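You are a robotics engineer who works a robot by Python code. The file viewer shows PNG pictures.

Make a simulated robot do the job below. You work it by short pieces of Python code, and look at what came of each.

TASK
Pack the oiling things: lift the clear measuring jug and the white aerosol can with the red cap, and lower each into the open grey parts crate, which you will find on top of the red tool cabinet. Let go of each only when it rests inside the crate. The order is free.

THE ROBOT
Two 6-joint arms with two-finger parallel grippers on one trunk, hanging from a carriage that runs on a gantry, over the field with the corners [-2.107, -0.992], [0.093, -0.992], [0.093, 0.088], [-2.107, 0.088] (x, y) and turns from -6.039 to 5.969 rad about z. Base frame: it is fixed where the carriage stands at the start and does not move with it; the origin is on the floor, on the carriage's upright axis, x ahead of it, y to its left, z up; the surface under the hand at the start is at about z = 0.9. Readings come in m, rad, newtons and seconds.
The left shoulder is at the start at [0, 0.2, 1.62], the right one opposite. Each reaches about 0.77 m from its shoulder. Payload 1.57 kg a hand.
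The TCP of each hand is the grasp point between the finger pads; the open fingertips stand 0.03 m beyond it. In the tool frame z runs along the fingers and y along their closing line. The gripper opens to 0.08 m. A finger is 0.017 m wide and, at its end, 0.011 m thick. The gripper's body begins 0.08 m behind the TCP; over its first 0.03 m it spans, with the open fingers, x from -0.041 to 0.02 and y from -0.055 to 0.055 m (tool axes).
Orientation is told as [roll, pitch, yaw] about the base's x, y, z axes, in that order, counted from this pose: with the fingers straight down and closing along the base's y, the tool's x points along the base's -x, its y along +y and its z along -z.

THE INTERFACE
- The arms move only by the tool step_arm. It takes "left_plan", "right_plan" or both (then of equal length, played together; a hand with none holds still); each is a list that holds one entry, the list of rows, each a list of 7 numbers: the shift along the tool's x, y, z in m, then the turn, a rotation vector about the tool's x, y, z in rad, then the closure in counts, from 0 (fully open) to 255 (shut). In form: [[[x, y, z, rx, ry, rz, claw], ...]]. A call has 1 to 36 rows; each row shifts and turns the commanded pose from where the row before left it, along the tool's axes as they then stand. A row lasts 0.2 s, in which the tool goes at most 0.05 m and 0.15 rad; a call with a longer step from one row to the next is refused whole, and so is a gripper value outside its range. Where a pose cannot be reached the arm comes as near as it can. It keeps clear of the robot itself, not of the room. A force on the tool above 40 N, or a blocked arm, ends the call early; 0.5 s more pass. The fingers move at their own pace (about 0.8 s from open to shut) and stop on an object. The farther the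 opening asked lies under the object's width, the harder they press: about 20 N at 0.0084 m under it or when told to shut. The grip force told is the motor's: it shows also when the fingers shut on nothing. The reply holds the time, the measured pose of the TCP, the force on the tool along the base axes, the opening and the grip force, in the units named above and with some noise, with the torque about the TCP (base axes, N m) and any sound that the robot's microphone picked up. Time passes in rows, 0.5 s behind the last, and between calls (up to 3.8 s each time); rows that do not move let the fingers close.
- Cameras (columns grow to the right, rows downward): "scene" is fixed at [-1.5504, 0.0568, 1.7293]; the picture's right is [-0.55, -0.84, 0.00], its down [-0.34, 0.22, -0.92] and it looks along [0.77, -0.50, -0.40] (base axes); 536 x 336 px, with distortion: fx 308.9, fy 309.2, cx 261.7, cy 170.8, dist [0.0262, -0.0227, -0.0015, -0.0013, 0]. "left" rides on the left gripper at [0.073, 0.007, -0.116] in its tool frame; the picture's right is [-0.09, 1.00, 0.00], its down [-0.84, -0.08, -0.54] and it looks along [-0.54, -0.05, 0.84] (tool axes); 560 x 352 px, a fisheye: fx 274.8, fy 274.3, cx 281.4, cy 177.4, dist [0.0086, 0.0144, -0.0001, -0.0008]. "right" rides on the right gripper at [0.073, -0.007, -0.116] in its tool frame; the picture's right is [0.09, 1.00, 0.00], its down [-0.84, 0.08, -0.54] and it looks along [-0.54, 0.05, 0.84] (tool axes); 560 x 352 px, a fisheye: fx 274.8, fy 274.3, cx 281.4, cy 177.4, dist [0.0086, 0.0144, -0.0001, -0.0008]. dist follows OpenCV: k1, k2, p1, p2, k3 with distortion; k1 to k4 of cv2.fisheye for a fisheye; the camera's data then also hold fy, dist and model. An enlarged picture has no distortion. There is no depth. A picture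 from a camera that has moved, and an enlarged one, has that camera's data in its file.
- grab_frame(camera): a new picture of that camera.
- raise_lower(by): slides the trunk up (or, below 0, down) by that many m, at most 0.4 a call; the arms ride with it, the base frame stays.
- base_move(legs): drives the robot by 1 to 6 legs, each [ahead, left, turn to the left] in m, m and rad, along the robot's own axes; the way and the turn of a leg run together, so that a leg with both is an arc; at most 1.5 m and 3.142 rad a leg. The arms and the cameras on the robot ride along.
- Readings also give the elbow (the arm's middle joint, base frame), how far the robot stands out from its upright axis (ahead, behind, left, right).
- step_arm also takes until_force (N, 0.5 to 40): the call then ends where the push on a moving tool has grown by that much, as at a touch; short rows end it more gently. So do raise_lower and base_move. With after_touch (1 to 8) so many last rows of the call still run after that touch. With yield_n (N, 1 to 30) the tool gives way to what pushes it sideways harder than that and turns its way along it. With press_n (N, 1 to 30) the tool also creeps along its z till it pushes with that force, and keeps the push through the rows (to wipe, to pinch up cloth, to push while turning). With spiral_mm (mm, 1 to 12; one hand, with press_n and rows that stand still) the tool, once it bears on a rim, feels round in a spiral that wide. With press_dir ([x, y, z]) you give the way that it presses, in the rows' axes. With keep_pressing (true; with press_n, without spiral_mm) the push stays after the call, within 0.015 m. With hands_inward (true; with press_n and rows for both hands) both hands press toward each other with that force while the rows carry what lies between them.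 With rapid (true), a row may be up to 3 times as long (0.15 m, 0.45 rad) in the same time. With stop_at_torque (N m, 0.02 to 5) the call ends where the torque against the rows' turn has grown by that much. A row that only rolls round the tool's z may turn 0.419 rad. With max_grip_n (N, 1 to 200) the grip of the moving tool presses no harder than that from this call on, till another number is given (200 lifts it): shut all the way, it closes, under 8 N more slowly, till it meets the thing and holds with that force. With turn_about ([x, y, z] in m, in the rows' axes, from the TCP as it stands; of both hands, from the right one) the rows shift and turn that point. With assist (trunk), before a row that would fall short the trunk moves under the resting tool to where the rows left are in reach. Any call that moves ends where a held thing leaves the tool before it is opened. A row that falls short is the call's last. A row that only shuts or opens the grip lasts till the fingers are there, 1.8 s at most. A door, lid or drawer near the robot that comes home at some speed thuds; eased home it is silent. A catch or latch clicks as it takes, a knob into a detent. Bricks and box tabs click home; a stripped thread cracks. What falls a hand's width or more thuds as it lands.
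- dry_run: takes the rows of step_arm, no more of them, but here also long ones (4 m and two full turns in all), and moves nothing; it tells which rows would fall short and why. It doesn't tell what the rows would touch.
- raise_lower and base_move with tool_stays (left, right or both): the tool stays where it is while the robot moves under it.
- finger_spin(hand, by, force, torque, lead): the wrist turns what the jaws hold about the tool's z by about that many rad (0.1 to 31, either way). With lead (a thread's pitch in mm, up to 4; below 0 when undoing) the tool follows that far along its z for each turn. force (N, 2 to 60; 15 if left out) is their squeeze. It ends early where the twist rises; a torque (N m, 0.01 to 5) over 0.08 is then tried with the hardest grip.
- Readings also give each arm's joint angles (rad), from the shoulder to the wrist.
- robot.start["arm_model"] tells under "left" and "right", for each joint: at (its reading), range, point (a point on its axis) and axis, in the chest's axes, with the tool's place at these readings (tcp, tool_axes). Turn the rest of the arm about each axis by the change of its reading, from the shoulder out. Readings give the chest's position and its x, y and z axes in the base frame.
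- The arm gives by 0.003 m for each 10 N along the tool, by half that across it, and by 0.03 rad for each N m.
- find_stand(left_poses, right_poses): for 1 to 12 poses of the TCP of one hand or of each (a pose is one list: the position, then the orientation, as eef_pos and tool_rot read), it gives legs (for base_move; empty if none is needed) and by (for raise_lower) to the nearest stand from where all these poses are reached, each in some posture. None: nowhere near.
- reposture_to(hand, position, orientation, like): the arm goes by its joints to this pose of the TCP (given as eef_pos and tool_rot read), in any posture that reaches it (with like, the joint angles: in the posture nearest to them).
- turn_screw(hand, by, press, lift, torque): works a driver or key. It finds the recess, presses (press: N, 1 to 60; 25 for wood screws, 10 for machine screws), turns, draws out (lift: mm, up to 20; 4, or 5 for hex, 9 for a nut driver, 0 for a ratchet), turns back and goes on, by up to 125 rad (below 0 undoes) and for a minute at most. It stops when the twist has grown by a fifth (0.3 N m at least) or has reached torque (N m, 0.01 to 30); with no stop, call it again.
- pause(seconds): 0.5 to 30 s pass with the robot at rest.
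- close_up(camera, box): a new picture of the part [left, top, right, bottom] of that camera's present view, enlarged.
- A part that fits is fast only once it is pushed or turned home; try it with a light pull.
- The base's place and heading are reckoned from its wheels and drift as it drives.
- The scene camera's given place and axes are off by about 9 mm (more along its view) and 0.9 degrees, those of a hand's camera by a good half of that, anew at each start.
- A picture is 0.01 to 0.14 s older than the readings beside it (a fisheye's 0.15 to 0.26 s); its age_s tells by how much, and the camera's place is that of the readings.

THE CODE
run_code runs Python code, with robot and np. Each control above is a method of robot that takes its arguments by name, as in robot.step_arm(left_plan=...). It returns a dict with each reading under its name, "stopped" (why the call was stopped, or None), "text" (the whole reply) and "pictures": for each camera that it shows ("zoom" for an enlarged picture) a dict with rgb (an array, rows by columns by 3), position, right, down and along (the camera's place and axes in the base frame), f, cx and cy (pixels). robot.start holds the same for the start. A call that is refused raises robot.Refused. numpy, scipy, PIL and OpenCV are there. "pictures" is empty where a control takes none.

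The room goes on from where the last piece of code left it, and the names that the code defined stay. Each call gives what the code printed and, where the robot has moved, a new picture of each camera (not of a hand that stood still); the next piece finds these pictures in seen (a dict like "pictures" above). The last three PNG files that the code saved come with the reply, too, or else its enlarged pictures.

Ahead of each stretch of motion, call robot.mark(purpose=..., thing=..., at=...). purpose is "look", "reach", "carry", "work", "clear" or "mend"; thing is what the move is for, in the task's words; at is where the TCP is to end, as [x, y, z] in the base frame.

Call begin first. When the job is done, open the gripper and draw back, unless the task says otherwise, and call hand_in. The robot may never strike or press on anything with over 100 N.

Request:
begin()

```text
The code runs in /workdir/runs/start0.
clock: 0.0
left_eef_pos: [0.2288, 0.2, 0.9994]
left_tool_rot: [0.001, -0.5, -0.002]
left_wrist_force: [-0.2, -0.2, 0.0]
left_moment: [0.0, 0.0, 0.01]
left_grip_width: 0.08
left_grip_force: 0.0
left_joint angles: [0.0, -0.37, 0.0, 1.508, 0.0, -0.639, 0.0]
left_elbow: [-0.0779, 0.204, 1.3262]
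right_eef_pos: [0.3602, -0.284, 0.9989]
right_tool_rot: [0.0, 0.0, -0.001]
right_wrist_force: [0.3, 0.3, 0.0]
right_moment: [0.0, 0.0, -0.01]
right_grip_width: 0.0799
right_grip_force: 0.1
right_joint angles: [0.23, 0.59, 0.0, 0.37, 0.0, -0.96, -0.23]
right_elbow: [0.1935, -0.2434, 1.3881]
trunk travel left (down, up): [-0.62, 0.016]
robot x, y, heading: [0.0028, 0.0028, 0.002]
stands out: [0.405, 0.137, 0.263, 0.339]
chest position: [-0.0004, 0.0004, 1.6199]
chest axes: [[1.0, 0.0, 0.0], [0.0, 1.0, 0.0], [0.0, 0.0, 1.0]]
at 0 s; pictures: scene, right, left
```

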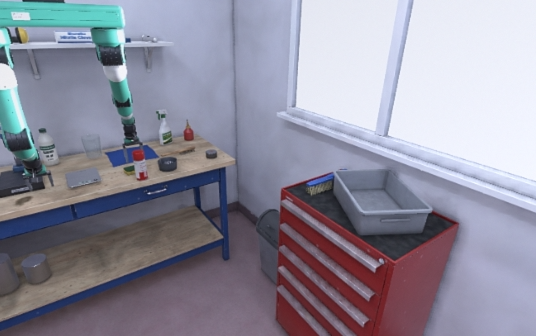

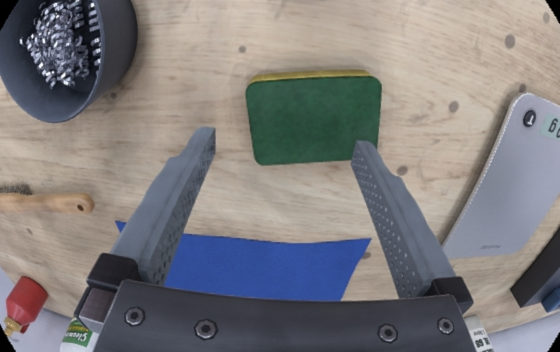

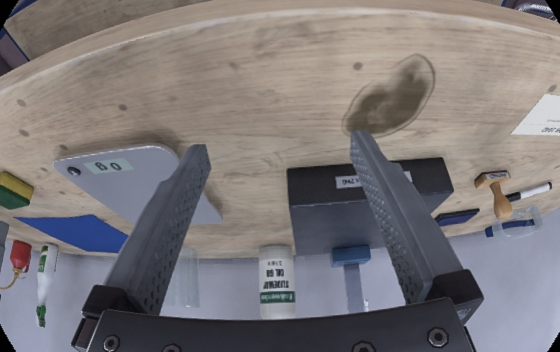

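```python
import json
from PIL import Image
print(robot.start.keys())
print(json.dumps(robot.start["arm_model"], default=lambda o: np.array(o).tolist()))
for k,p in robot.start["pictures"].items():
    print(k,{a:(np.round(b,4).tolist() if not isinstance(b,str) else b) for a,b in p.items() if a!='rgb'})
z1=robot.close_up(camera="scene", box=[60,110,190,200])
z2=robot.close_up(camera="scene", box=[290,145,460,255])
z3=robot.close_up(camera="scene", box=[0,80,260,250])
for z in (z1,z2,z3):
    p=z['pictures']['zoom']
    print({a:(np.round(b,4).tolist() if not isinstance(b,str) else b) for a,b in p.items() if a!='rgb'}, p['rgb'].shape)
```

```text
dict_keys(['stopped', 'text', 'clock', 'left_eef_pos', 'left_tool_rot', 'left_wrist_force', 'left_moment', 'left_grip_width', 'left_grip_force', 'left_joint angles', 'left_elbow', 'right_eef_pos', 'right_tool_rot', 'right_wrist_force', 'right_moment', 'right_grip_width', 'right_grip_force', 'right_joint angles', 'right_elbow', 'trunk travel left (down, up)', 'robot x, y, heading', 'stands out', 'chest position', 'chest axes', 'pictures', 'arm_model'])
{"left": {"at": [0.00017, -0.36966, 0.0, 1.50884, -0.00035, -0.63862, 0.0], "range": [[-1.8675, 1.8675], [-1.15192, 2.16421], [0.0, 0.0], [0.03491, 2.56563], [-2.86234, 2.86234], [-0.95993, 2.00713], [-3.00197, 3.00197]], "point": [[0.0, 0.1996, 0.0952], [0.0, 0.1996, 0.0], [-0.0328, 0.1996, -0.0847], [-0.0783, 0.1996, -0.2945], [-0.0239, 0.1996, -0.3563], [0.1213, 0.1996, -0.4232], [0.1549, 0.1996, -0.4846]], "axis": [[0.0, 0.0, 1.0], [0.0002, -1.0, 0.0], [0.0, 0.0, 0.0], [0.0002, -1.0, 0.0], [-0.9083, -0.0001, 0.4183], [0.0, -1.0, -0.0003], [-0.4799, -0.0003, 0.8773]], "slides": [false, false, false, false, false, false, false], "tcp": [0.2293, 0.1996, -0.6206], "tool_axes": [[-0.8773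, 0.0001, -0.4799], [0.0, 1.0, 0.0003], [0.4799, 0.0003, -0.8773]]}, "right": {"at": [0.23021, 0.58957, 0.0, 0.37053, 0.0, -0.95993, -0.23038], "range": [[-1.8675, 1.8675], [-1.15192, 2.16421], [0.0, 0.0], [0.03491, 2.56563], [-2.86234, 2.86234], [-0.95993, 2.00713], [-3.00197, 3.00197]], "point": [[0.0, -0.1996, 0.0952], [0.0, -0.1996, 0.0], [0.0492, -0.2111, -0.0755], [0.191, -0.2444, -0.2332], [0.2324, -0.254, -0.3037], [0.3599, -0.2839, -0.3954], [0.3599, -0.2839, -0.4654]], "axis": [[0.0, 0.0, -1.0], [-0.2282, -0.9736, 0.0], [0.0, 0.0, 0.0], [-0.2282, -0.9736, 0.0], [0.7976, -0.187, -0.5735], [-0.2282, -0.9736, 0.0], [0.0001, -0.0001, -1.0]], "slides": [false, false, false, false, false, false, false], "tcp": [0.3599, -0.2839, -0.6204], "tool_axes": [[-1.0, -0.0001, -0.0001], [-0.0001, 1.0, -0.0001], [0.0001, -0.0001, -1.0]]}}
scene {'position': [-1.5504, 0.0568, 1.7293], 'right': [-0.5493, -0.8356, 0.0], 'down': [-0.3355, 0.2206, -0.9159], 'along': [0.7653, -0.5031, -0.4015], 'f': 308.9, 'cx': 261.7, 'cy': 170.8, 'fy': 309.2, 'dist': [0.0262, -0.0227, -0.0015, -0.0013, 0.0], 'model': 'radial', 'age_s': 0.109}
right {'position': [0.2863, -0.2906, 1.1164], 'right': [-0.093, 0.9956, -0.0004], 'down': [0.8366, 0.0784, 0.5423], 'along': [0.54, 0.0501, -0.8402], 'f': 274.8, 'cx': 281.4, 'cy': 177.4, 'fy': 274.3, 'dist': [0.0086, 0.0144, -0.0001, -0.0008], 'model': 'fisheye', 'age_s': 0.22}
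left {'position': [0.1095, 0.2064, 1.068], 'right': [0.0817, 0.9956, 0.0445], 'down': [0.4737, -0.078, 0.8772], 'along': [0.8769, -0.0506, -0.4781], 'f': 274.8, 'cx': 281.4, 'cy': 177.4, 'fy': 274.3, 'dist': [0.0086, 0.0144, -0.0001, -0.0008], 'model': 'fisheye', 'age_s': 0.171}
{'position': [-1.5504, 0.0568, 1.7293], 'right': [-0.5493, -0.8356, 0.0], 'down': [-0.3355, 0.2206, -0.9159], 'along': [0.7653, -0.5031, -0.4015], 'f': 1143.4, 'cx': 770.0, 'cy': 223.9, 'age_s': 0.109} (332, 536, 3)
{'position': [-1.5504, 0.0568, 1.7293], 'right': [-0.5493, -0.8356, 0.0], 'down': [-0.3355, 0.2206, -0.9159], 'along': [0.7653, -0.5031, -0.4015], 'f': 933.4, 'cx': -73.4, 'cy': 77.7, 'age_s': 0.109} (332, 536, 3)
{'position': [-1.5504, 0.0568, 1.7293], 'right': [-0.5493, -0.8356, 0.0], 'down': [-0.3355, 0.2206, -0.9159], 'along': [0.7653, -0.5031, -0.4015], 'f': 604.8, 'cx': 523.3, 'cy': 176.8, 'age_s': 0.109} (332, 536, 3)
at 0 s; pictures: 002_zoom.png, 003_zoom.png, 004_zoom.png
```

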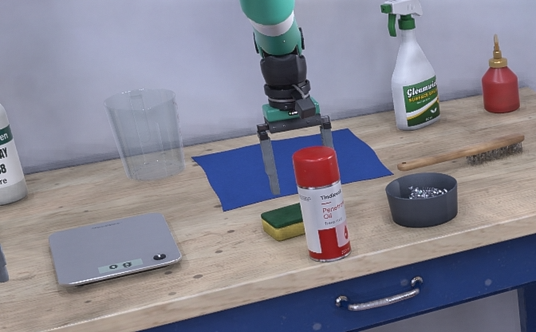

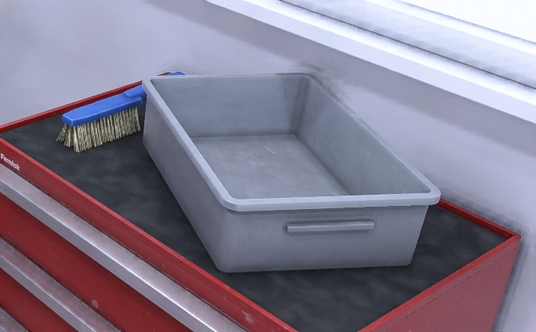

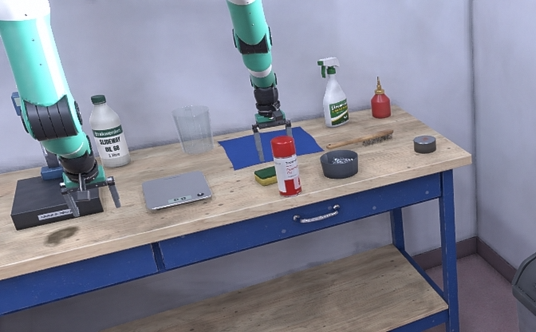

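```python
import cv2
from scipy.spatial.transform import Rotation as Rot
def ray(p,u,v):
    f=p['f']; fy=p.get('fy',f)
    K=np.array([[f,0,p['cx']],[0,fy,p['cy']],[0,0,1.]])
    pt=np.array([[[u,v]]],float)
    m=p.get('model')
    if m=='fisheye':
        xy=cv2.fisheye.undistortPoints(pt,K,np.array(p['dist'],float))[0,0]
    elif m=='radial':
        xy=cv2.undistortPoints(pt,K,np.array(p['dist'],float))[0,0]
    else:
        xy=np.array([(u-p['cx'])/f,(v-p['cy'])/fy])
    d=xy[0]*np.array(p['right'])+xy[1]*np.array(p['down'])+np.array(p['along'])
    return np.array(p['position'],float), d/np.linalg.norm(d)
def hit(p,u,v,z):
    o,d=ray(p,u,v); return o+d*(z-o[2])/d[2]
def proj(p,X):
    X=np.atleast_2d(np.array(X,float))-np.array(p['position'])
    c=np.stack([X@np.array(p['right']),X@np.array(p['down']),X@np.array(p['along'])],1)
    f=p['f']; fy=p.get('fy',f)
    K=np.array([[f,0,p['cx']],[0,fy,p['cy']],[0,0,1.]])
    m=p.get('model')
    if m=='fisheye':
        r=np.hypot(c[:,0],c[:,1]); th=np.arctan2(r,c[:,2]); k=p['dist']
        td=th*(1+k[0]*th**2+k[1]*th**4+k[2]*th**6+k[3]*th**8)
        return np.stack([f*td*c[:,0]/r+p['cx'],fy*td*c[:,1]/r+p['cy']],1)
    if m=='radial':
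        return cv2.projectPoints(c.reshape(-1,1,3),np.zeros(3),np.zeros(3),K,np.array(p['dist'],float))[0][:,0]
    return np.stack([f*c[:,0]/c[:,2]+p['cx'],fy*c[:,1]/c[:,2]+p['cy']],1)
def tri(rs):
    A=np.zeros((3,3));b=np.zeros(3)
    for o,d in rs:
        M=np.eye(3)-np.outer(d,d);A+=M;b+=M@o
    X=np.linalg.solve(A,b)
    return X,[round(float(np.linalg.norm(np.cross(X-o,d))),4) for o,d in rs]
np.set_printoptions(precision=4,suppress=True)
P1,P2,P3=[z['pictures']['zoom'] for z in (z1,z2,z3)]
print('can base front',hit(P1,330,261,0.9),'l',hit(P1,309,253,.9),'r',hit(P1,351,249,.9))
print('jug base front',hit(P1,156,181,0.9),'l',hit(P1,127,173,.9),'r',hit(P1,184,168,.9))
print('sponge', hit(P1,278,240,.9), hit(P1,263,226,.9))
print('bench corners',hit(P3,471,155,.9),hit(P3,0,264,.9),hit(P3,395,106,.9))
R0=robot.start['pictures']['right'];L0=robot.start['pictures']['left']
print('sponge top from R',[hit(R0,u,v,0.93) for u,v in [(250,84),(378,77),(378,158),(256,164)]])
print('cloth corners R',hit(R0,117,221,.9),hit(R0,371,238,.9),' scene',hit(P1,393,174,.9),hit(P1,224,211,.9))
print('TCP right in P1',proj(P1,[[0.3602,-0.284,0.9989],[0.3602,-0.284+.045,0.969],[0.3602,-0.284-.045,0.969]]))
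def up(p,name,s=2):
    im=Image.fromarray(p['rgb']); im=im.resize((im.width*s,im.height*s),Image.LANCZOS); im.save(name)
za=robot.close_up(camera="scene", box=[70,125,120,167])['pictures']['zoom']
zb=robot.close_up(camera="scene", box=[115,140,170,188])['pictures']['zoom']
zc=robot.close_up(camera="left", box=[140,230,240,320])['pictures']['zoom']
up(za,'a.png');up(zb,'b.png');up(zc,'c.png')
```

```text
can base front [ 0.307  -0.2786  0.9   ] l [ 0.3593 -0.2567  0.9   ] r [ 0.3364 -0.321   0.9   ]
jug base front [ 0.873  -0.0847  0.9   ] l [ 0.9535 -0.0421  0.9   ] r [ 0.9214 -0.1423  0.9   ]
sponge [ 0.4447 -0.2242  0.9   ] [ 0.5235 -0.2151  0.9   ]
bench corners [ 0.3061 -0.9307  0.9   ] [0.3026 0.448  0.9   ] [ 1.0453 -0.9342  0.9   ]
sponge top from R [array([ 0.3321, -0.308 ,  0.93  ]), array([ 0.3163, -0.2199,  0.93  ]), array([ 0.3803, -0.2039,  0.93  ]), array([ 0.3955, -0.3005,  0.93  ])]
cloth corners R [ 0.5068 -0.4705  0.9   ] [ 0.4992 -0.1663  0.9   ]  scene [ 0.6541 -0.4873  0.9   ] [ 0.6362 -0.1691  0.9   ]
TCP right in P1 [[316.2227 195.884 ]
 [291.2678 217.9922]
 [346.1558 206.5555]]
at 0 s; pictures: a.png, b.png, c.png
```

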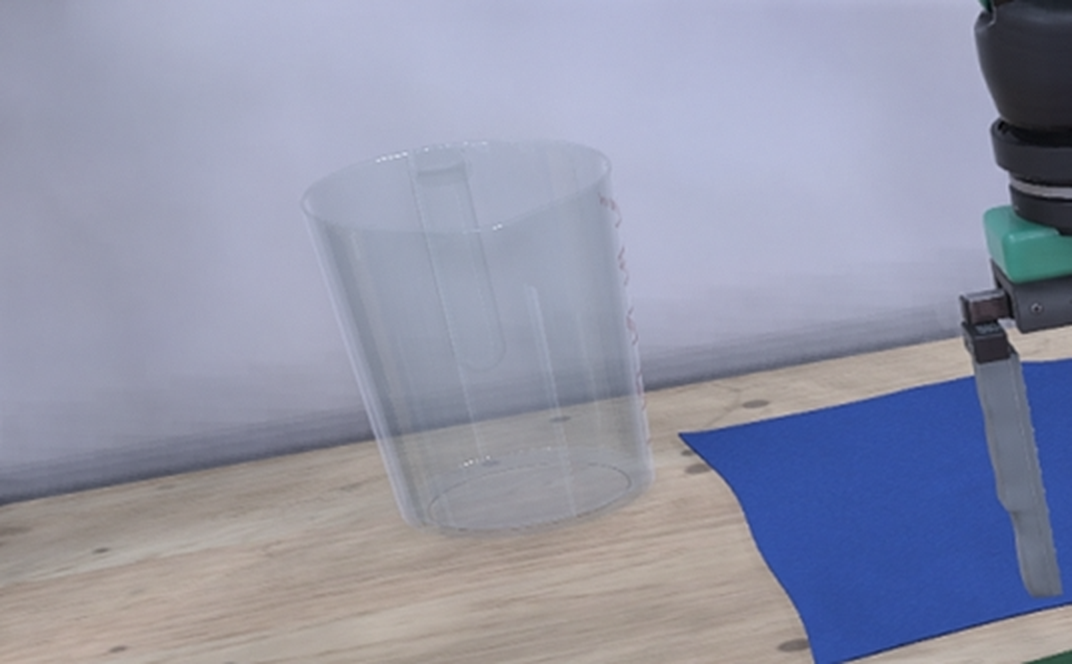

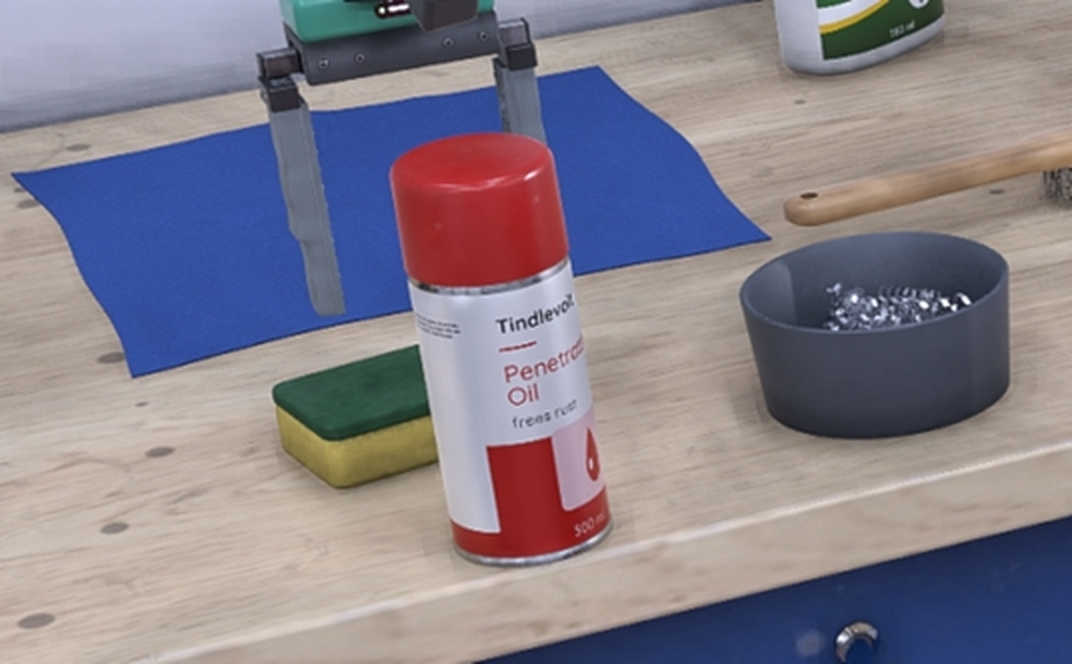

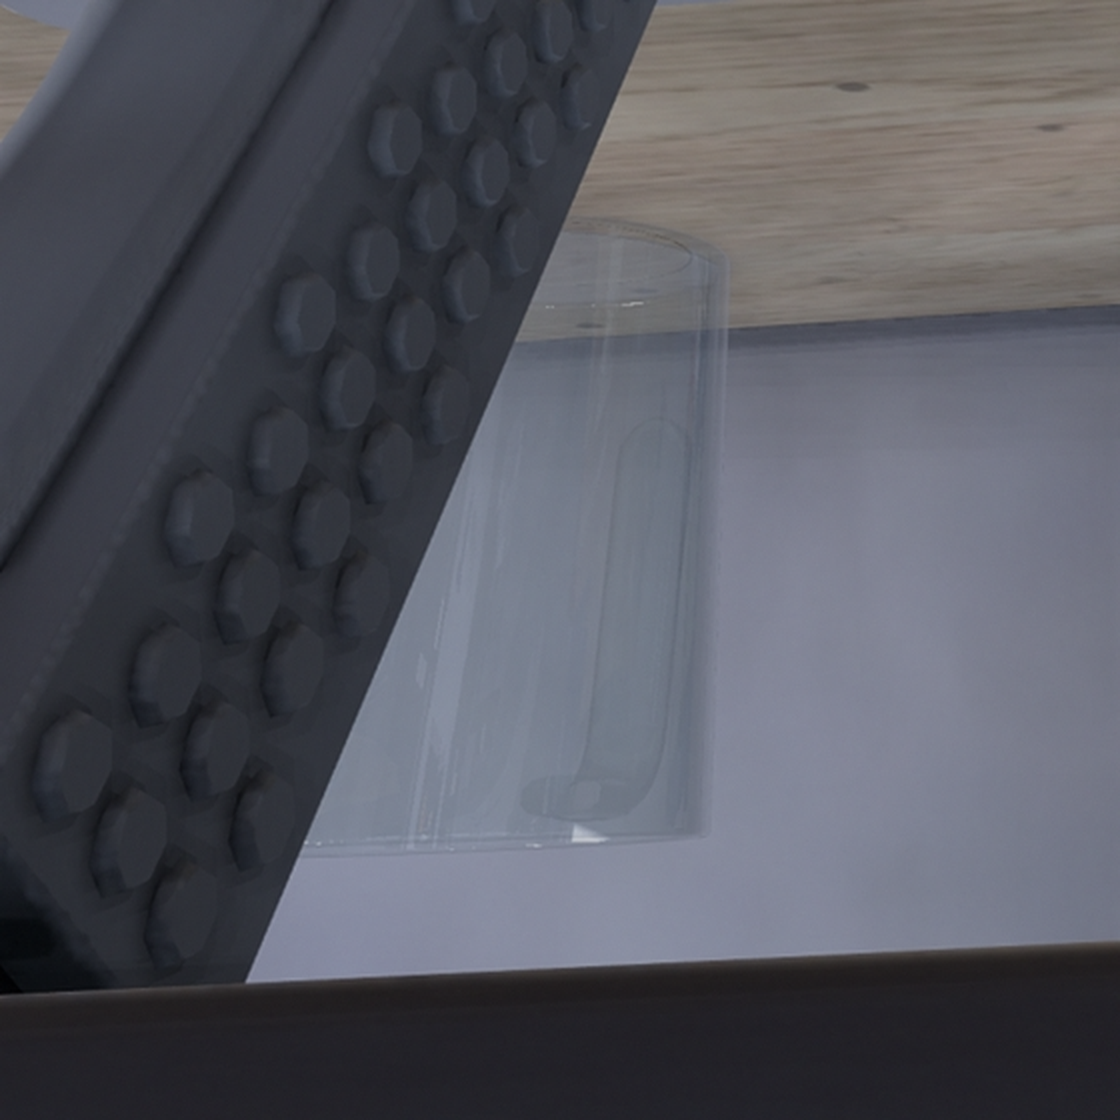

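```python
zd=robot.close_up(camera="scene", box=[10,155,66,200])['pictures']['zoom']
ze=robot.close_up(camera="scene", box=[55,160,111,196])['pictures']['zoom']
up(zd,'a.png');up(ze,'b.png');up(R0,'c.png')
for p in (za,zb,zc,zd,ze): print(p['f'],p['cx'],p['cy'],p['rgb'].shape)
```

```text
2455.9 1582.4 360.5 (332, 536, 3)
2143.1 1090.6 212.4 (332, 536, 3)
1190.2 742.4 -211.7 (560, 560, 3)
2293.2 1912.3 114.8 (332, 536, 3)
2862.4 1910.2 98.3 (332, 536, 3)
at 0 s; pictures: a.png, b.png, c.png
```

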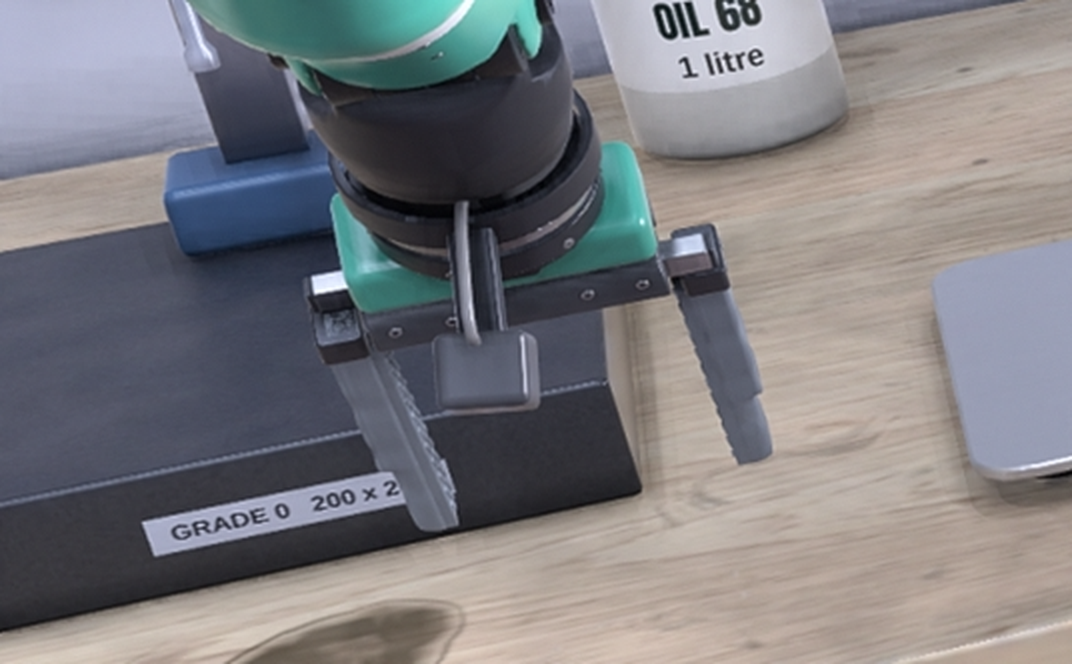

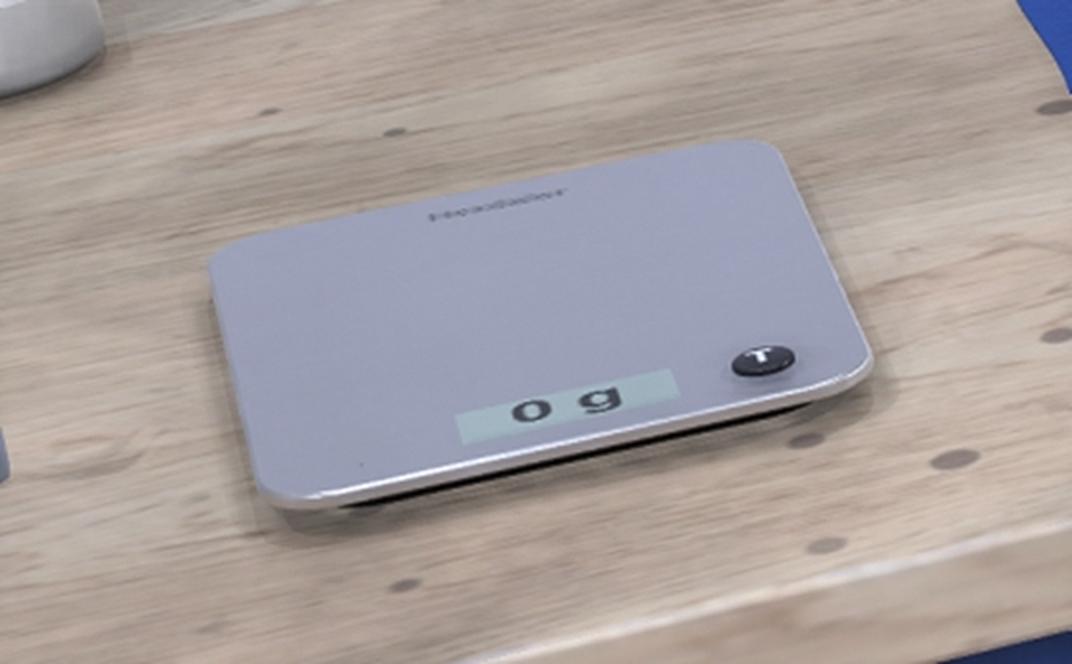

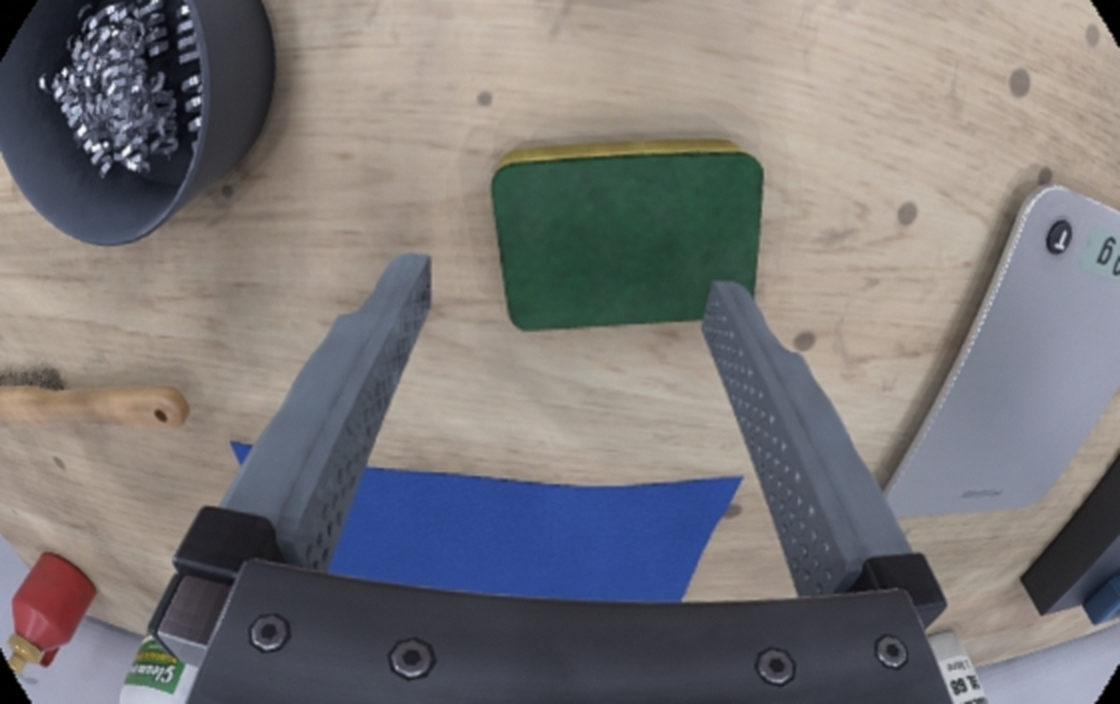

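```python
zf=robot.close_up(camera="scene", box=[270,150,470,280])['pictures']['zoom']
zg=robot.close_up(camera="scene", box=[0,0,180,130])['pictures']['zoom']
up(L0,'a.png');up(zf,'b.png');up(zg,'c.png')
for p in (zf,zg): print(p['f'],p['cx'],p['cy'],p['rgb'].shape)
```

```text
790.0 -8.2 52.9 (332, 536, 3)
794.6 705.6 434.6 (332, 536, 3)
at 0 s; pictures: a.png, b.png, c.png
```

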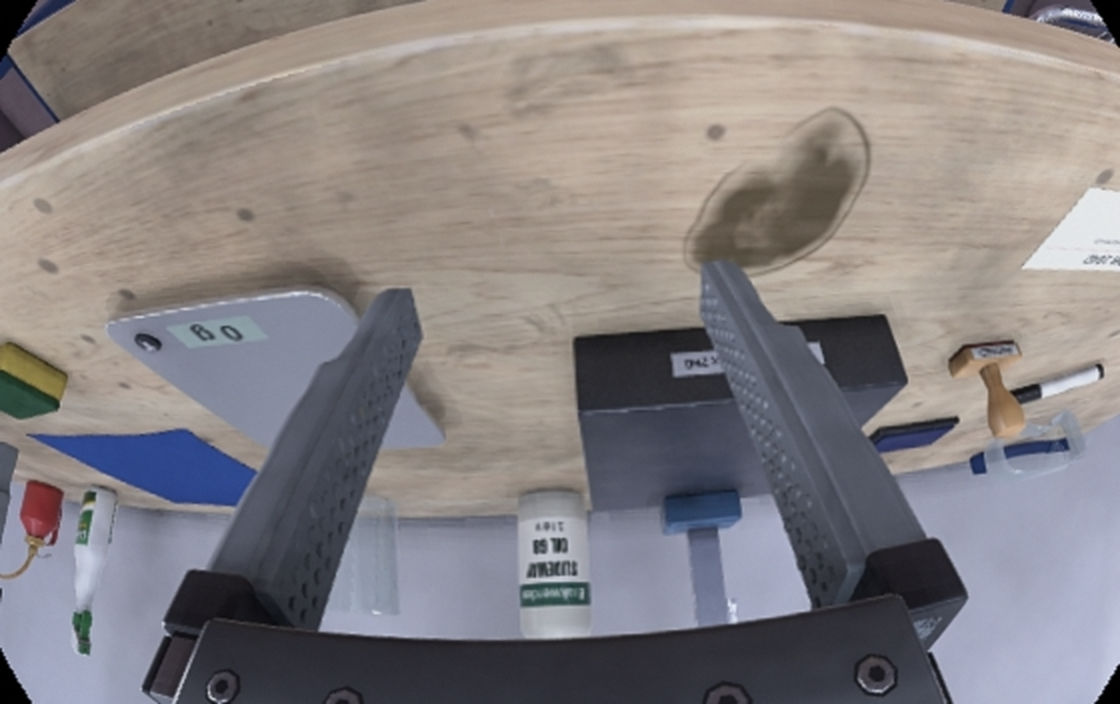

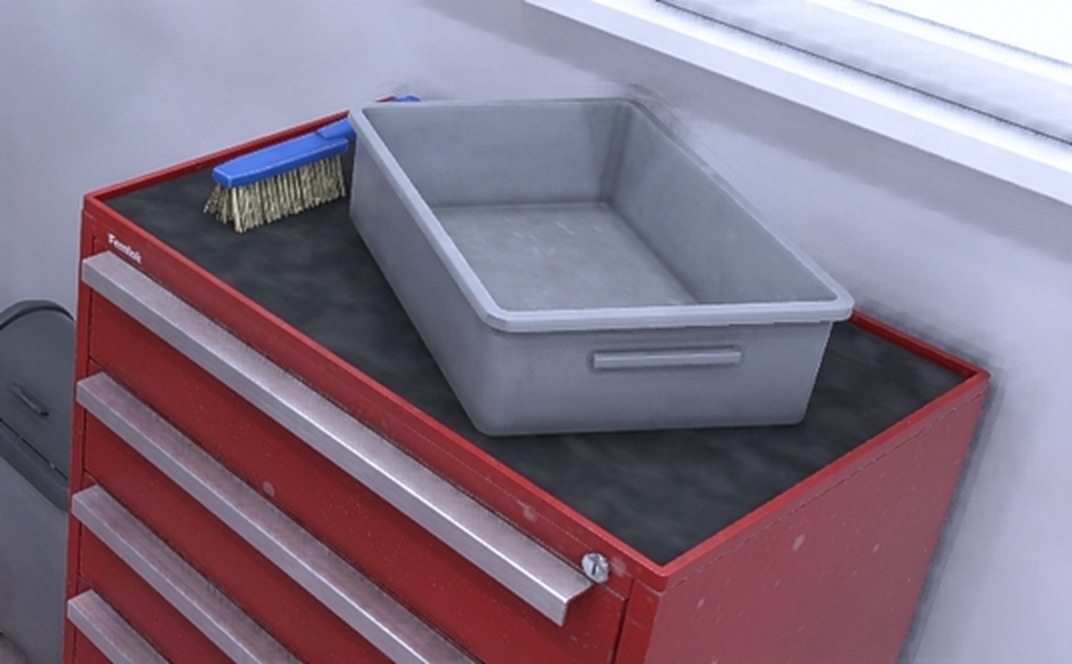

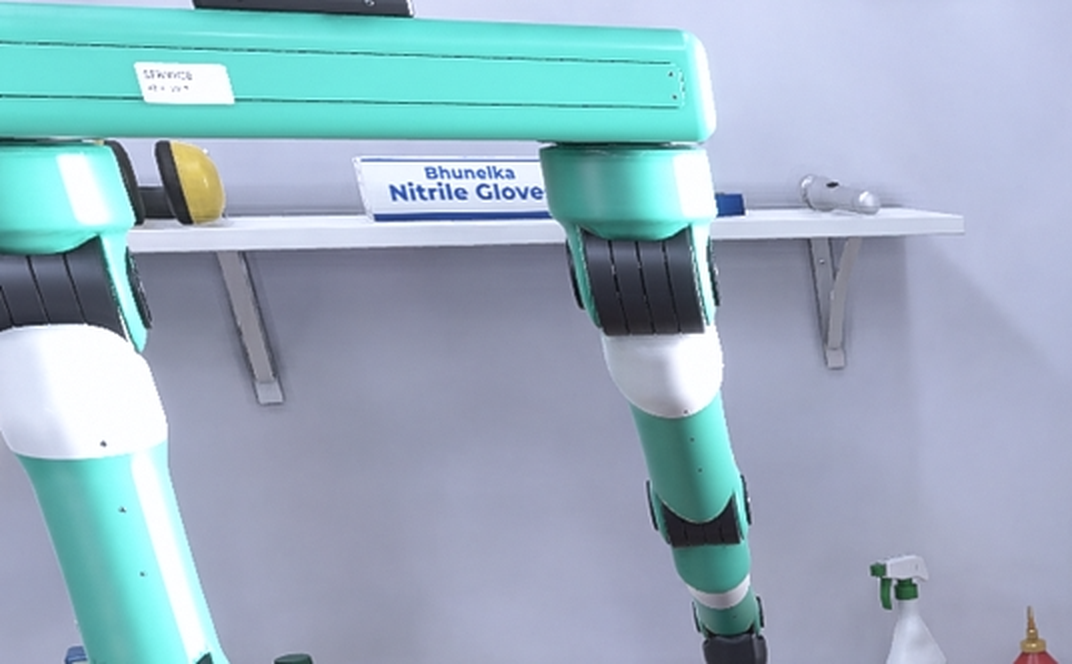

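```python
from scipy.optimize import least_squares
R_ref=np.diag([-1.,1,-1])
def toolR(rot): return Rot.from_euler('xyz',rot).as_matrix()@R_ref
def toolrot(R): return Rot.from_matrix(R@R_ref.T).as_euler('xyz')
S=robot.start
print(toolR(S['left_tool_rot']).T)
def h2(U,V,s=2): return ((U+.5)/s-.5,(V+.5)/s-.5)
def camR(p): return np.stack([p['right'],p['down'],p['along']],1).astype(float)
def corr(p,c):
    q=dict(p); R=camR(p); q['position']=np.array(p['position'])+R@c[3:]
    R2=R@Rot.from_rotvec(c[:3]).as_matrix()
    q['right'],q['down'],q['along']=R2.T
    return q
pics={'za':(za,0),'zb':(zb,0),'zd':(zd,0),'ze':(ze,0),'R':(R0,1),'L':(L0,2)}
feats=[ # on table?, obs
(1,{'zb':(133,377),'R':(742,477),'L':(187,430)}),
(1,{'zb':(770,239),'R':(231,441),'L':(28,436)}),
(0,{'zb':(809,196),'R':(160,415)}),
(1,{'zb':(160,452),'R':(804,342)}),
(1,{'zb':(115,527),'R':(907,213)}),
(1,{'zb':(110,358),'R':(732,511)}),
(1,{'ze':(826,546),'R':(1093,35),'L':(42,205)}),
(1,{'ze':(954,459),'zb':(37,621),'R':(1019,82),'L':(47,266)}),
(1,{'ze':(806,440),'R':(1044,176),'L':(126,294)}),
(1,{'ze':(405,585),'L':(245,215)}),
(0,{'ze':(762,357),'R':(1059,236),'L':(148,343)}),
(1,{'zd':(641,491),'L':(574,337)}),
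(0,{'zd':(606,381),'L':(579,411)}),
]
def tp(h,v): return np.array(S[h+'_eef_pos'])+toolR(S[h+'_tool_rot'])@np.array(v)
known=[('zb',(329,314),tp('right',(0.006,.0455,.03))),('zd',(437,529),tp('left',(.006,.0455,.03))),('zd',(755,461),tp('left',(.006,-.0455,.03))),
 ('R',(431,256),tp('right',(.006,-.04,.03))),('R',(713,282),tp('right',(.006,.04,.03))),
 ('L',(411,289),tp('left',(.006,-.04,.03))),('L',(701,264),tp('left',(.006,.04,.03)))]
X0=[]
for t,ob in feats:
    k=[k for k in ob if k in 'RL'][0]
    X0.append(hit(pics[k][0],*h2(*ob[k]),0.9))
def res(x):
    C=x[:18].reshape(3,6); zt=x[18]; X=x[19:].reshape(-1,3); r=[]
    cp={k:corr(p,C[i]) for k,(p,i) in pics.items()}
    for (t,ob),Xi in zip(feats,X):
        for k,uv in ob.items():
            r+=list((proj(cp[k],Xi)[0]-h2(*uv))/(1.5 if k[0]=='z' else 0.8))
        if t: r.append((Xi[2]-zt)/0.001)
    for k,uv,Xi in known: r+=list((proj(cp[k],Xi)[0]-h2(*uv))/(3 if k[0]=='z' else 2.5))
    r+=list(C[0,:3]/0.012)+list(C[0,3:]/0.007)
    for i in (1,2): r+=list(C[i,:3]/0.007)+list(C[i,3:]/0.004)
    r.append((zt-.9)/.02)
    return np.array(r)
sol=least_squares(res,np.r_[np.zeros(18),.9,np.ravel(X0)],loss='soft_l1')
C=sol.x[:18].reshape(3,6); ZT=sol.x[18]
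print(C,ZT,np.round(sol.fun,1)); print(sol.x[19:].reshape(-1,3))
```

```text
[[-0.8776  0.0018 -0.4794]
 [ 0.0015  1.      0.0009]
 [ 0.4794  0.     -0.8776]]
[[-0.0202  0.0114 -0.0042 -0.0008 -0.001  -0.0001]
 [-0.0024  0.0023 -0.0059 -0.0029  0.0018  0.0055]
 [-0.0023  0.0013  0.0035  0.002  -0.0022  0.0092]] 0.8998470556260014 [-0.3  0.2 -0.2 -0.  -0.  -0.2  0.3  0.   0.2  0.   0.1 -0.1 -0.   0.
  0.1 -0.2  0.1 -0.1 -0.2 -0.3 -0.1 -0.1 -0.1 -0.1  0.1 -0.1 -0.   0.1
  0.3  0.   0.2  0.2 -0.1 -0.5 -0.4 -0.5 -0.4  0.1  0.   0.   0.3 -0.2
 -0.3 -0.   0.1 -0.2  0.3  0.  -0.1  0.2  0.1  0.1  0.1  0.1  0.  -0.
 -0.  -0.3  0.  -0.2 -0.1  0.2  0.8  0.2  0.5 -0.4  0.1  0.1  0.4  0.
  0.2  0.1  0.   0.2 -0.   0.2  0.7  0.3  0.3 -0.5 -0.7 -0.3  0.8  0.2
 -0.9  0.2  0.8 -0.3 -0.7 -0.2 -1.7  0.9 -0.3 -0.1 -0.1 -0.  -0.3  0.3
 -0.8 -0.7  0.4  1.4 -0.3  0.2  0.5  0.5 -0.6  2.3 -0. ]
[[ 0.5008 -0.1701  0.9001]
 [ 0.5097 -0.4719  0.8999]
 [ 0.4594 -0.4808  0.9389]
 [ 0.4091 -0.1646  0.8997]
 [ 0.3363 -0.1328  0.9   ]
 [ 0.5311 -0.1661  0.8997]
 [ 0.2202 -0.0456  0.8999]
 [ 0.2602 -0.0886  0.8997]
 [ 0.2985 -0.052   0.8998]
 [ 0.2612  0.0625  0.8997]
 [ 0.3229 -0.0468  0.9193]
 [ 0.3943  0.1993  0.8999]
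 [ 0.3951  0.1993  0.9465]]
at 0 s; pictures: none, as the robot has not moved
```

```python
cza,czb,czf,czg=[corr(p,C[0]) for p in (za,zb,zf,zg)]; czc=corr(zc,C[2]); cS=corr(S['pictures']['scene'],C[0])
def circ(c,r,z,n=200):
    t=np.linspace(0,2*np.pi,n); return np.stack([c[0]+r*np.cos(t),c[1]+r*np.sin(t),np.full(n,z)],1)
def dcirc(p,uvs,c,r,z):
    P=proj(p,circ(c,r,z,1500)); return [np.min(np.linalg.norm(P-np.array(h2(*uv)),axis=1)) for uv in uvs]
# can
base=[(456,548),(480,562),(520,567),(560,561),(595,546),(612,527)]
top=[(391,172),(410,152),(440,138),(480,132),(520,135),(548,147)]
s=least_squares(lambda x:np.r_[dcirc(czb,base,x[:2],x[2],.9),dcirc(czb,top,x[:2],x[2]-.002,x[3])],[.22,-.28,.03,1.05],diff_step=1e-3)
print('can',s.x,s.fun); can=s.x
jb=[(408,520),(440,531),(490,534),(550,527),(610,509),(652,484)]
jt=[(302,203),(320,180),(380,156),(450,143),(540,139),(590,147),(611,166),(330,220),(400,230)]
s=least_squares(lambda x:np.r_[dcirc(cza,jb,x[:2],x[2],.9),dcirc(cza,jt,x[:2],x[4],x[3])],[.75,-.09,.05,1.04,.06],diff_step=1e-3)
print('jug',s.x,s.fun); jug=s.x
print(proj(czc,circ(jug[:2],jug[2],.9)).max(0)*2,proj(czc,circ(jug[:2],jug[2],.9)).min(0)*2,proj(czc,circ(jug[:2],jug[4],jug[3])).max(0)*2)
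print('handle top',tri([ray(cza,*h2(440,165)),ray(czc,*h2(560,797))]))
print('handle bottom',tri([ray(cza,*h2(487,370)),ray(czc,*h2(660,420))]))
print('spout',hit(cza,*h2(485,231),jug[3]))
for z in (.8,.85,.9,.95,1.0):
    cs=[hit(czf,*h2(*uv),z) for uv in [(84,196),(664,574),(990,374)]]
    print(z,np.array(cs)[:,:2].ravel(), np.linalg.norm(cs[0]-cs[1]),np.linalg.norm(cs[2]-cs[1]))
print('floor corner cab',hit(cS,276,319,0), 'wall floor',hit(cS,238,208,0),hit(cS,258,224,0))
print('bench edge',hit(corr(P3,C[0]),471,155,.9),hit(corr(P3,C[0]),0,264,.9),hit(corr(P3,C[0]),395,106,.9))
zh=robot.close_up(camera="scene", box=[200,170,440,336])['pictures']['zoom']; czh=corr(zh,C[0]); up(zh,'a.png')
zi=robot.close_up(camera="scene", box=[260,60,536,250])['pictures']['zoom']; czi=corr(zi,C[0]); up(zi,'b.png')
```

```text
can [ 0.2322 -0.2835  0.0327  1.0738] [0.5344 0.9303 0.2333 0.4548 0.0261 0.5384 0.8482 0.7517 0.8925 0.8439
 0.0821 0.2987]
jug [ 0.7729 -0.1017  0.0509  1.0428  0.0594] [0.0967 0.1165 0.3502 0.4287 0.1364 0.0941 0.0748 0.4621 0.8416 0.5122
 0.1939 0.108  0.0254 0.7398 1.3329]
[740.2015 300.8476] [353.366  217.6614] [719.0491 849.2206]
handle top (array([ 0.8233, -0.1011,  1.0346]), [0.0023, 0.0023])
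handle bottom (array([ 0.86  , -0.1017,  0.9287]), [0.0001, 0.0001])
spout [ 0.6968 -0.1021  1.0428]
0.8 [-0.173  -1.0247 -0.9955 -1.027  -0.9965 -1.5773] 0.8224212470556381 0.5502970482441989
0.85 [-0.247  -0.9666 -1.0252 -0.9687 -1.0262 -1.4894] 0.7782171682330318 0.5207192933120129
0.9 [-0.321  -0.9084 -1.055  -0.9104 -1.056  -1.4016] 0.7340130894104252 0.4911415383798272
0.95 [-0.395  -0.8503 -1.0848 -0.8521 -1.0857 -1.3137] 0.6898090105878186 0.4615637834476415
1.0 [-0.469  -0.7921 -1.1146 -0.7939 -1.1154 -1.2258] 0.645604931765212 0.4319860285154557
floor corner cab [-0.4196 -0.8307  0.    ] wall floor [ 0.9074 -1.3049  0.    ] [ 0.5464 -1.3213  0.    ]
bench edge [ 0.1903 -0.8939  0.9   ] [0.2097 0.4196 0.9   ] [ 0.8493 -0.8862  0.9   ]
at 0 s; pictures: a.png, b.png
```

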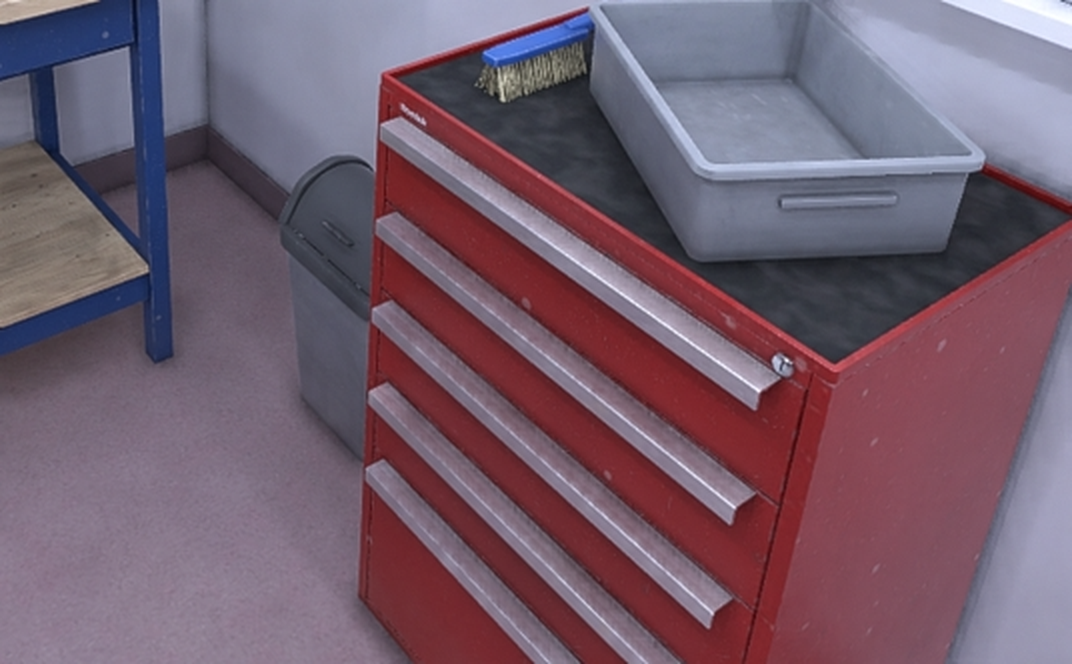

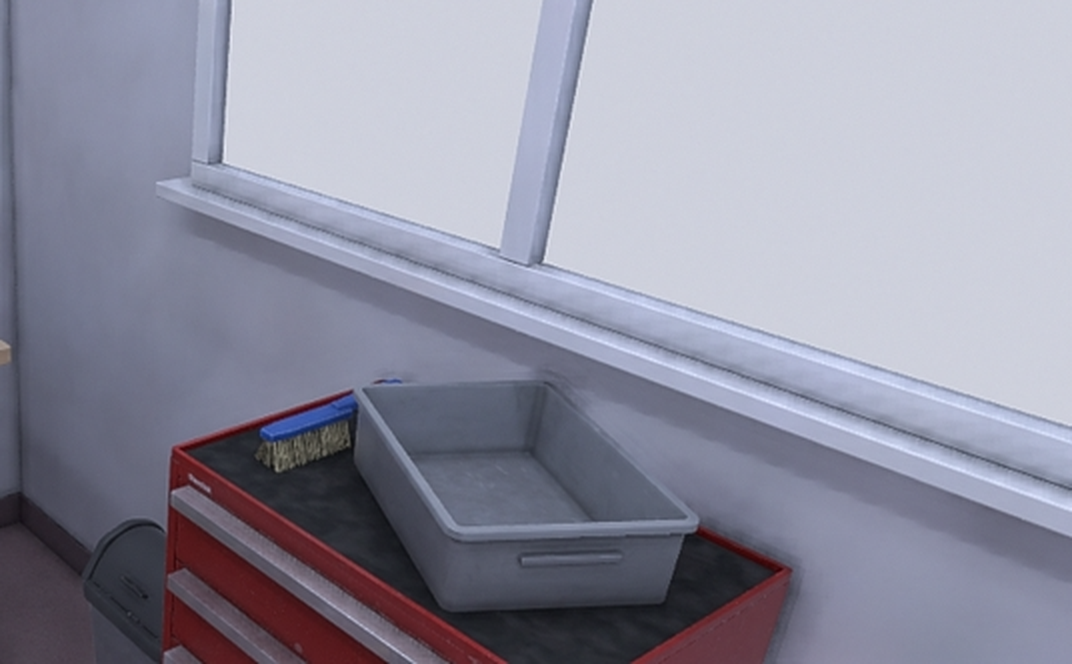

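```python
print('foot',hit(czh,*h2(360,598),0),'wall',hit(czh,*h2(208,160),0),hit(czh,*h2(275,217),0))
for zb_ in (0.945,0.955,0.965):
    b=[hit(czf,*h2(*uv),zb_) for uv in [(349,215),(482,437),(808,424)]]
    print('base',zb_,np.array(b)[:,:2].ravel(),np.linalg.norm(b[0]-b[1]),np.linalg.norm(b[2]-b[1]))
for zr in (1.04,1.06,1.07,1.08,1.1):
    b=[hit(czf,*h2(*uv),zr) for uv in [(345,103),(497,322),(862,306),(630,98)]]
    print('rim',zr,np.array(b)[:,:2].ravel(),np.linalg.norm(b[0]-b[1]),np.linalg.norm(b[2]-b[1]),np.mean(b,0))
for y in (-1.2,-1.25,-1.3):
    o,d=ray(czi,*h2(157,183)); print('sill',o+d*(y-o[1])/d[1])
o,d=ray(czg,*h2(962,217)); 
for x in (.65,.7,.75): print('shelf',o+d*(x-o[0])/d[0])
AM=S['arm_model']
def fk(h,q,full=False):
    m=AM[h]; T=np.eye(4); pts=[]
    for i in range(7):
        a=np.array(m['axis'][i]); p=np.array(m['point'][i])
        pts.append(T[:3,:3]@p+T[:3,3])
        if np.linalg.norm(a)<.5: continue
        R=Rot.from_rotvec(a/np.linalg.norm(a)*(q[i]-m['at'][i])).as_matrix()
        Ti=np.eye(4);Ti[:3,:3]=R;Ti[:3,3]=p-R@p; T=T@Ti
    pos=T[:3,:3]@np.array(m['tcp'])+T[:3,3]; R=T[:3,:3]@np.array(m['tool_axes']).T
    return (pos,R,np.array(pts)) if full else (pos,R)
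def ik(h,pos,R,q0=None):
    m=AM[h]; idx=[0,1,3,4,5,6]; rg=np.array(m['range'])[idx]
    q0=np.array(m['at'] if q0 is None else q0,float)
    def f(x):
        q=np.zeros(7);q[idx]=x;p,Rr=fk(h,q); return np.r_[p-pos,0.2*Rot.from_matrix(Rr@R.T).as_rotvec()]
    s=least_squares(f,np.clip(q0[idx],rg[:,0]+1e-4,rg[:,1]-1e-4),bounds=(rg[:,0],rg[:,1]))
    q=np.zeros(7);q[idx]=s.x; return q,float(np.linalg.norm(s.fun))
# reach map in chest frame (left arm, in its own plane)
for pitch in (0,-0.3,-0.5,-0.8,-1.1,-1.57):
    print('pitch',pitch)
    for dz in (-.3,-.35,-.4,-.45,-.5,-.55,-.6,-.65,-.7):
        ok=[x for x in np.arange(0,.8,.04) if ik('left',np.array([x,.2,dz]),toolR([0,pitch,0]))[1]<.002]
        print('  ',dz,(round(min(ok),2),round(max(ok),2)) if ok else None,end='')
    print()
```

```text
foot [-0.4219 -0.8273  0.    ] wall [ 0.8768 -1.2864  0.    ] [ 0.5638 -1.2936  0.    ]
base 0.945 [-0.5701 -1.0614 -0.8995 -0.8769 -1.0364 -1.1188] 0.3775074757380934 0.27804422312741933
base 0.955 [-0.5826 -1.0471 -0.9077 -0.865  -1.0429 -1.1039] 0.3727000245498609 0.27450340839721654
base 0.965 [-0.5951 -1.0329 -0.916  -0.8531 -1.0495 -1.0889] 0.36789257336162845 0.27096259366701353
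rim 1.04 [-0.5116 -1.1013 -0.8822 -0.8954 -1.031  -1.1685 -0.667  -1.3662] 0.423910207730604 0.31096416234034485 [-0.7729 -1.1328  1.04  ]
rim 1.06 [-0.5417 -1.0677 -0.9015 -0.8678 -1.046  -1.133  -0.6926 -1.3249] 0.41162749339159077 0.3019540373043269 [-0.7954 -1.0983  1.06  ]
rim 1.07 [-0.5567 -1.0509 -0.9112 -0.854  -1.0535 -1.1152 -0.7053 -1.3043] 0.4054861362220841 0.2974489747863181 [-0.8067 -1.0811  1.07  ]
rim 1.08 [-0.5718 -1.0341 -0.9209 -0.8402 -1.061  -1.0974 -0.7181 -1.2837] 0.39934477905257754 0.29294391226830935 [-0.818  -1.0639  1.08  ]
rim 1.1 [-0.6019 -1.0006 -0.9402 -0.8126 -1.076  -1.0619 -0.7437 -1.2424] 0.38706206471356414 0.2839337872322915 [-0.8405 -1.0294  1.1   ]
sill [ 0.131  -1.2     1.2014]
sill [ 0.1979 -1.25    1.1804]
sill [ 0.2647 -1.3     1.1593]
shelf [ 0.65   -0.7068  1.627 ]
shelf [ 0.7    -0.7242  1.6246]
shelf [ 0.75   -0.7416  1.6223]
pitch 0
   -0.3 None   -0.35 None   -0.4 None   -0.45 None   -0.5 None   -0.55 None   -0.6 None   -0.65 (np.float64(0.0), np.float64(0.0))   -0.7 (np.float64(0.0), np.float64(0.24))
pitch -0.3
   -0.3 None   -0.35 None   -0.4 None   -0.45 None   -0.5 (np.float64(0.0), np.float64(0.04))   -0.55 (np.float64(0.0), np.float64(0.48))   -0.6 (np.float64(0.0), np.float64(0.44))   -0.65 (np.float64(0.0), np.float64(0.36))   -0.7 (np.float64(0.0), np.float64(0.28))
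pitch -0.5
   -0.3 (np.float64(0.64), np.float64(0.64))   -0.35 None   -0.4 None   -0.45 (np.float64(0.08), np.float64(0.08))   -0.5 (np.float64(0.04), np.float64(0.56))   -0.55 (np.float64(0.0), np.float64(0.52))   -0.6 (np.float64(0.0), np.float64(0.44))   -0.65 (np.float64(0.0), np.float64(0.4))   -0.7 (np.float64(0.0), np.float64(0.28))
pitch -0.8
   -0.3 (np.float64(0.68), np.float64(0.68))   -0.35 (np.float64(0.64), np.float64(0.64))   -0.4 (np.float64(0.12), np.float64(0.64))   -0.45 (np.float64(0.12), np.float64(0.6))   -0.5 (np.float64(0.04), np.float64(0.56))   -0.55 (np.float64(0.0), np.float64(0.52))   -0.6 (np.float64(0.0), np.float64(0.44))   -0.65 (np.float64(0.0), np.float64(0.36))   -0.7 (np.float64(0.12), np.float64(0.2))
pitch -1.1
   -0.3 (np.float64(0.56), np.float64(0.68))   -0.35 (np.float64(0.16), np.float64(0.68))   -0.4 (np.float64(0.16), np.float64(0.64))   -0.45 (np.float64(0.08), np.float64(0.6))   -0.5 (np.float64(0.0), np.float64(0.56))   -0.55 (np.float64(0.0), np.float64(0.48))   -0.6 (np.float64(0.0), np.float64(0.4))   -0.65 None   -0.7 None
pitch -1.57
   -0.3 (np.float64(0.16), np.float64(0.64))   -0.35 (np.float64(0.12), np.float64(0.64))   -0.4 (np.float64(0.0), np.float64(0.56))   -0.45 (np.float64(0.0), np.float64(0.52))   -0.5 (np.float64(0.04), np.float64(0.44))   -0.55 None   -0.6 None   -0.65 None   -0.7 None
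at 0 s; pictures: none, as the robot has not moved
```

```python
for dz in (-.36,-.38,-.40,-.42,-.44,-.48,-.52):
    row=[]
    for x in (.12,.16,.2,.25,.3,.35,.4,.45,.5,.55):
        best=None
        for pitch in np.arange(-.3,-1.3,-.025):
            if ik('left',np.array([x,.2,dz]),toolR([0,pitch,0]))[1]<.0005: best=round(float(pitch),2);break
        row.append(best)
    print(dz,row)
# cap's lower edge, neighbours
o,d=ray(czb,*h2(490,290)); t=(np.linalg.norm(can[:2]-o[:2])-can[2])/np.linalg.norm(d[:2]); print('cap lower edge',o+d*t)
cP3=corr(P3,C[0]); cP1=corr(P1,C[0])
print('oil bottle',hit(cP3,114,167,.9),'spray',hit(cP3,338,127,.9),'bowl',hit(cP3,340,177,.9),'oiler',hit(cP3,381,118,.9))
o,d=ray(cP3,327,59); b=hit(cP3,338,124,.9); print('spray top',o+d*np.linalg.norm(b[:2]-o[:2])/np.linalg.norm(d[:2]))
o,d=ray(cP3,98,96); b=hit(cP3,114,163,.9); print('bottle top',o+d*np.linalg.norm(b[:2]-o[:2])/np.linalg.norm(d[:2]))
czd=corr(zd,C[0]); RL=toolR(S['left_tool_rot'])
for uv in [(440,412),(537,405),(435,338),(533,331)]:
    o,d=ray(czd,*h2(*uv)); X=o+d*(0.10-o[0])/d[0]; print('cam housing',X,RL.T@(X-np.array(S['left_eef_pos'])))
zj=robot.close_up(camera="scene", box=[108,112,158,160])['pictures']['zoom']; up(zj,'a.png')
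```

```text
-0.36 [None, -0.95, -0.95, -0.93, -0.98, -1.0, -1.03, -1.03, -1.0, -0.95]
-0.38 [None, -0.83, -0.8, -0.88, -0.93, -0.98, -0.98, -0.98, -0.95, -0.9]
-0.4 [-0.7, -0.7, -0.78, -0.83, -0.88, -0.93, -0.93, -0.93, -0.9, -0.85]
-0.42 [-0.6, -0.68, -0.73, -0.8, -0.85, -0.88, -0.88, -0.88, -0.85, -0.78]
-0.44 [-0.55, -0.63, -0.7, -0.75, -0.8, -0.83, -0.83, -0.83, -0.8, -0.7]
-0.48 [-0.5, -0.55, -0.6, -0.68, -0.7, -0.73, -0.73, -0.73, -0.65, -0.38]
-0.52 [-0.43, -0.48, -0.53, -0.58, -0.6, -0.63, -0.63, -0.58, -0.48, -0.58]
cap lower edge [ 0.2003 -0.2763  1.0277]
oil bottle [0.7423 0.1593 0.9   ] spray [ 0.7224 -0.5927  0.9   ] bowl [ 0.2583 -0.4459  0.9   ] oiler [ 0.7331 -0.7756  0.9   ]
spray top [ 0.7591 -0.5944  1.1634]
bottle top [0.7815 0.1469 1.1338]
cam housing [0.1    0.2212 1.0666] [ 0.0809  0.0211 -0.1207]
cam housing [0.1    0.1968 1.0623] [ 0.0829 -0.0033 -0.117 ]
cam housing [0.1    0.2164 1.0911] [ 0.0691  0.0162 -0.1422]
cam housing [0.1    0.1918 1.087 ] [ 0.071  -0.0083 -0.1387]
at 0 s; pictures: a.png
```

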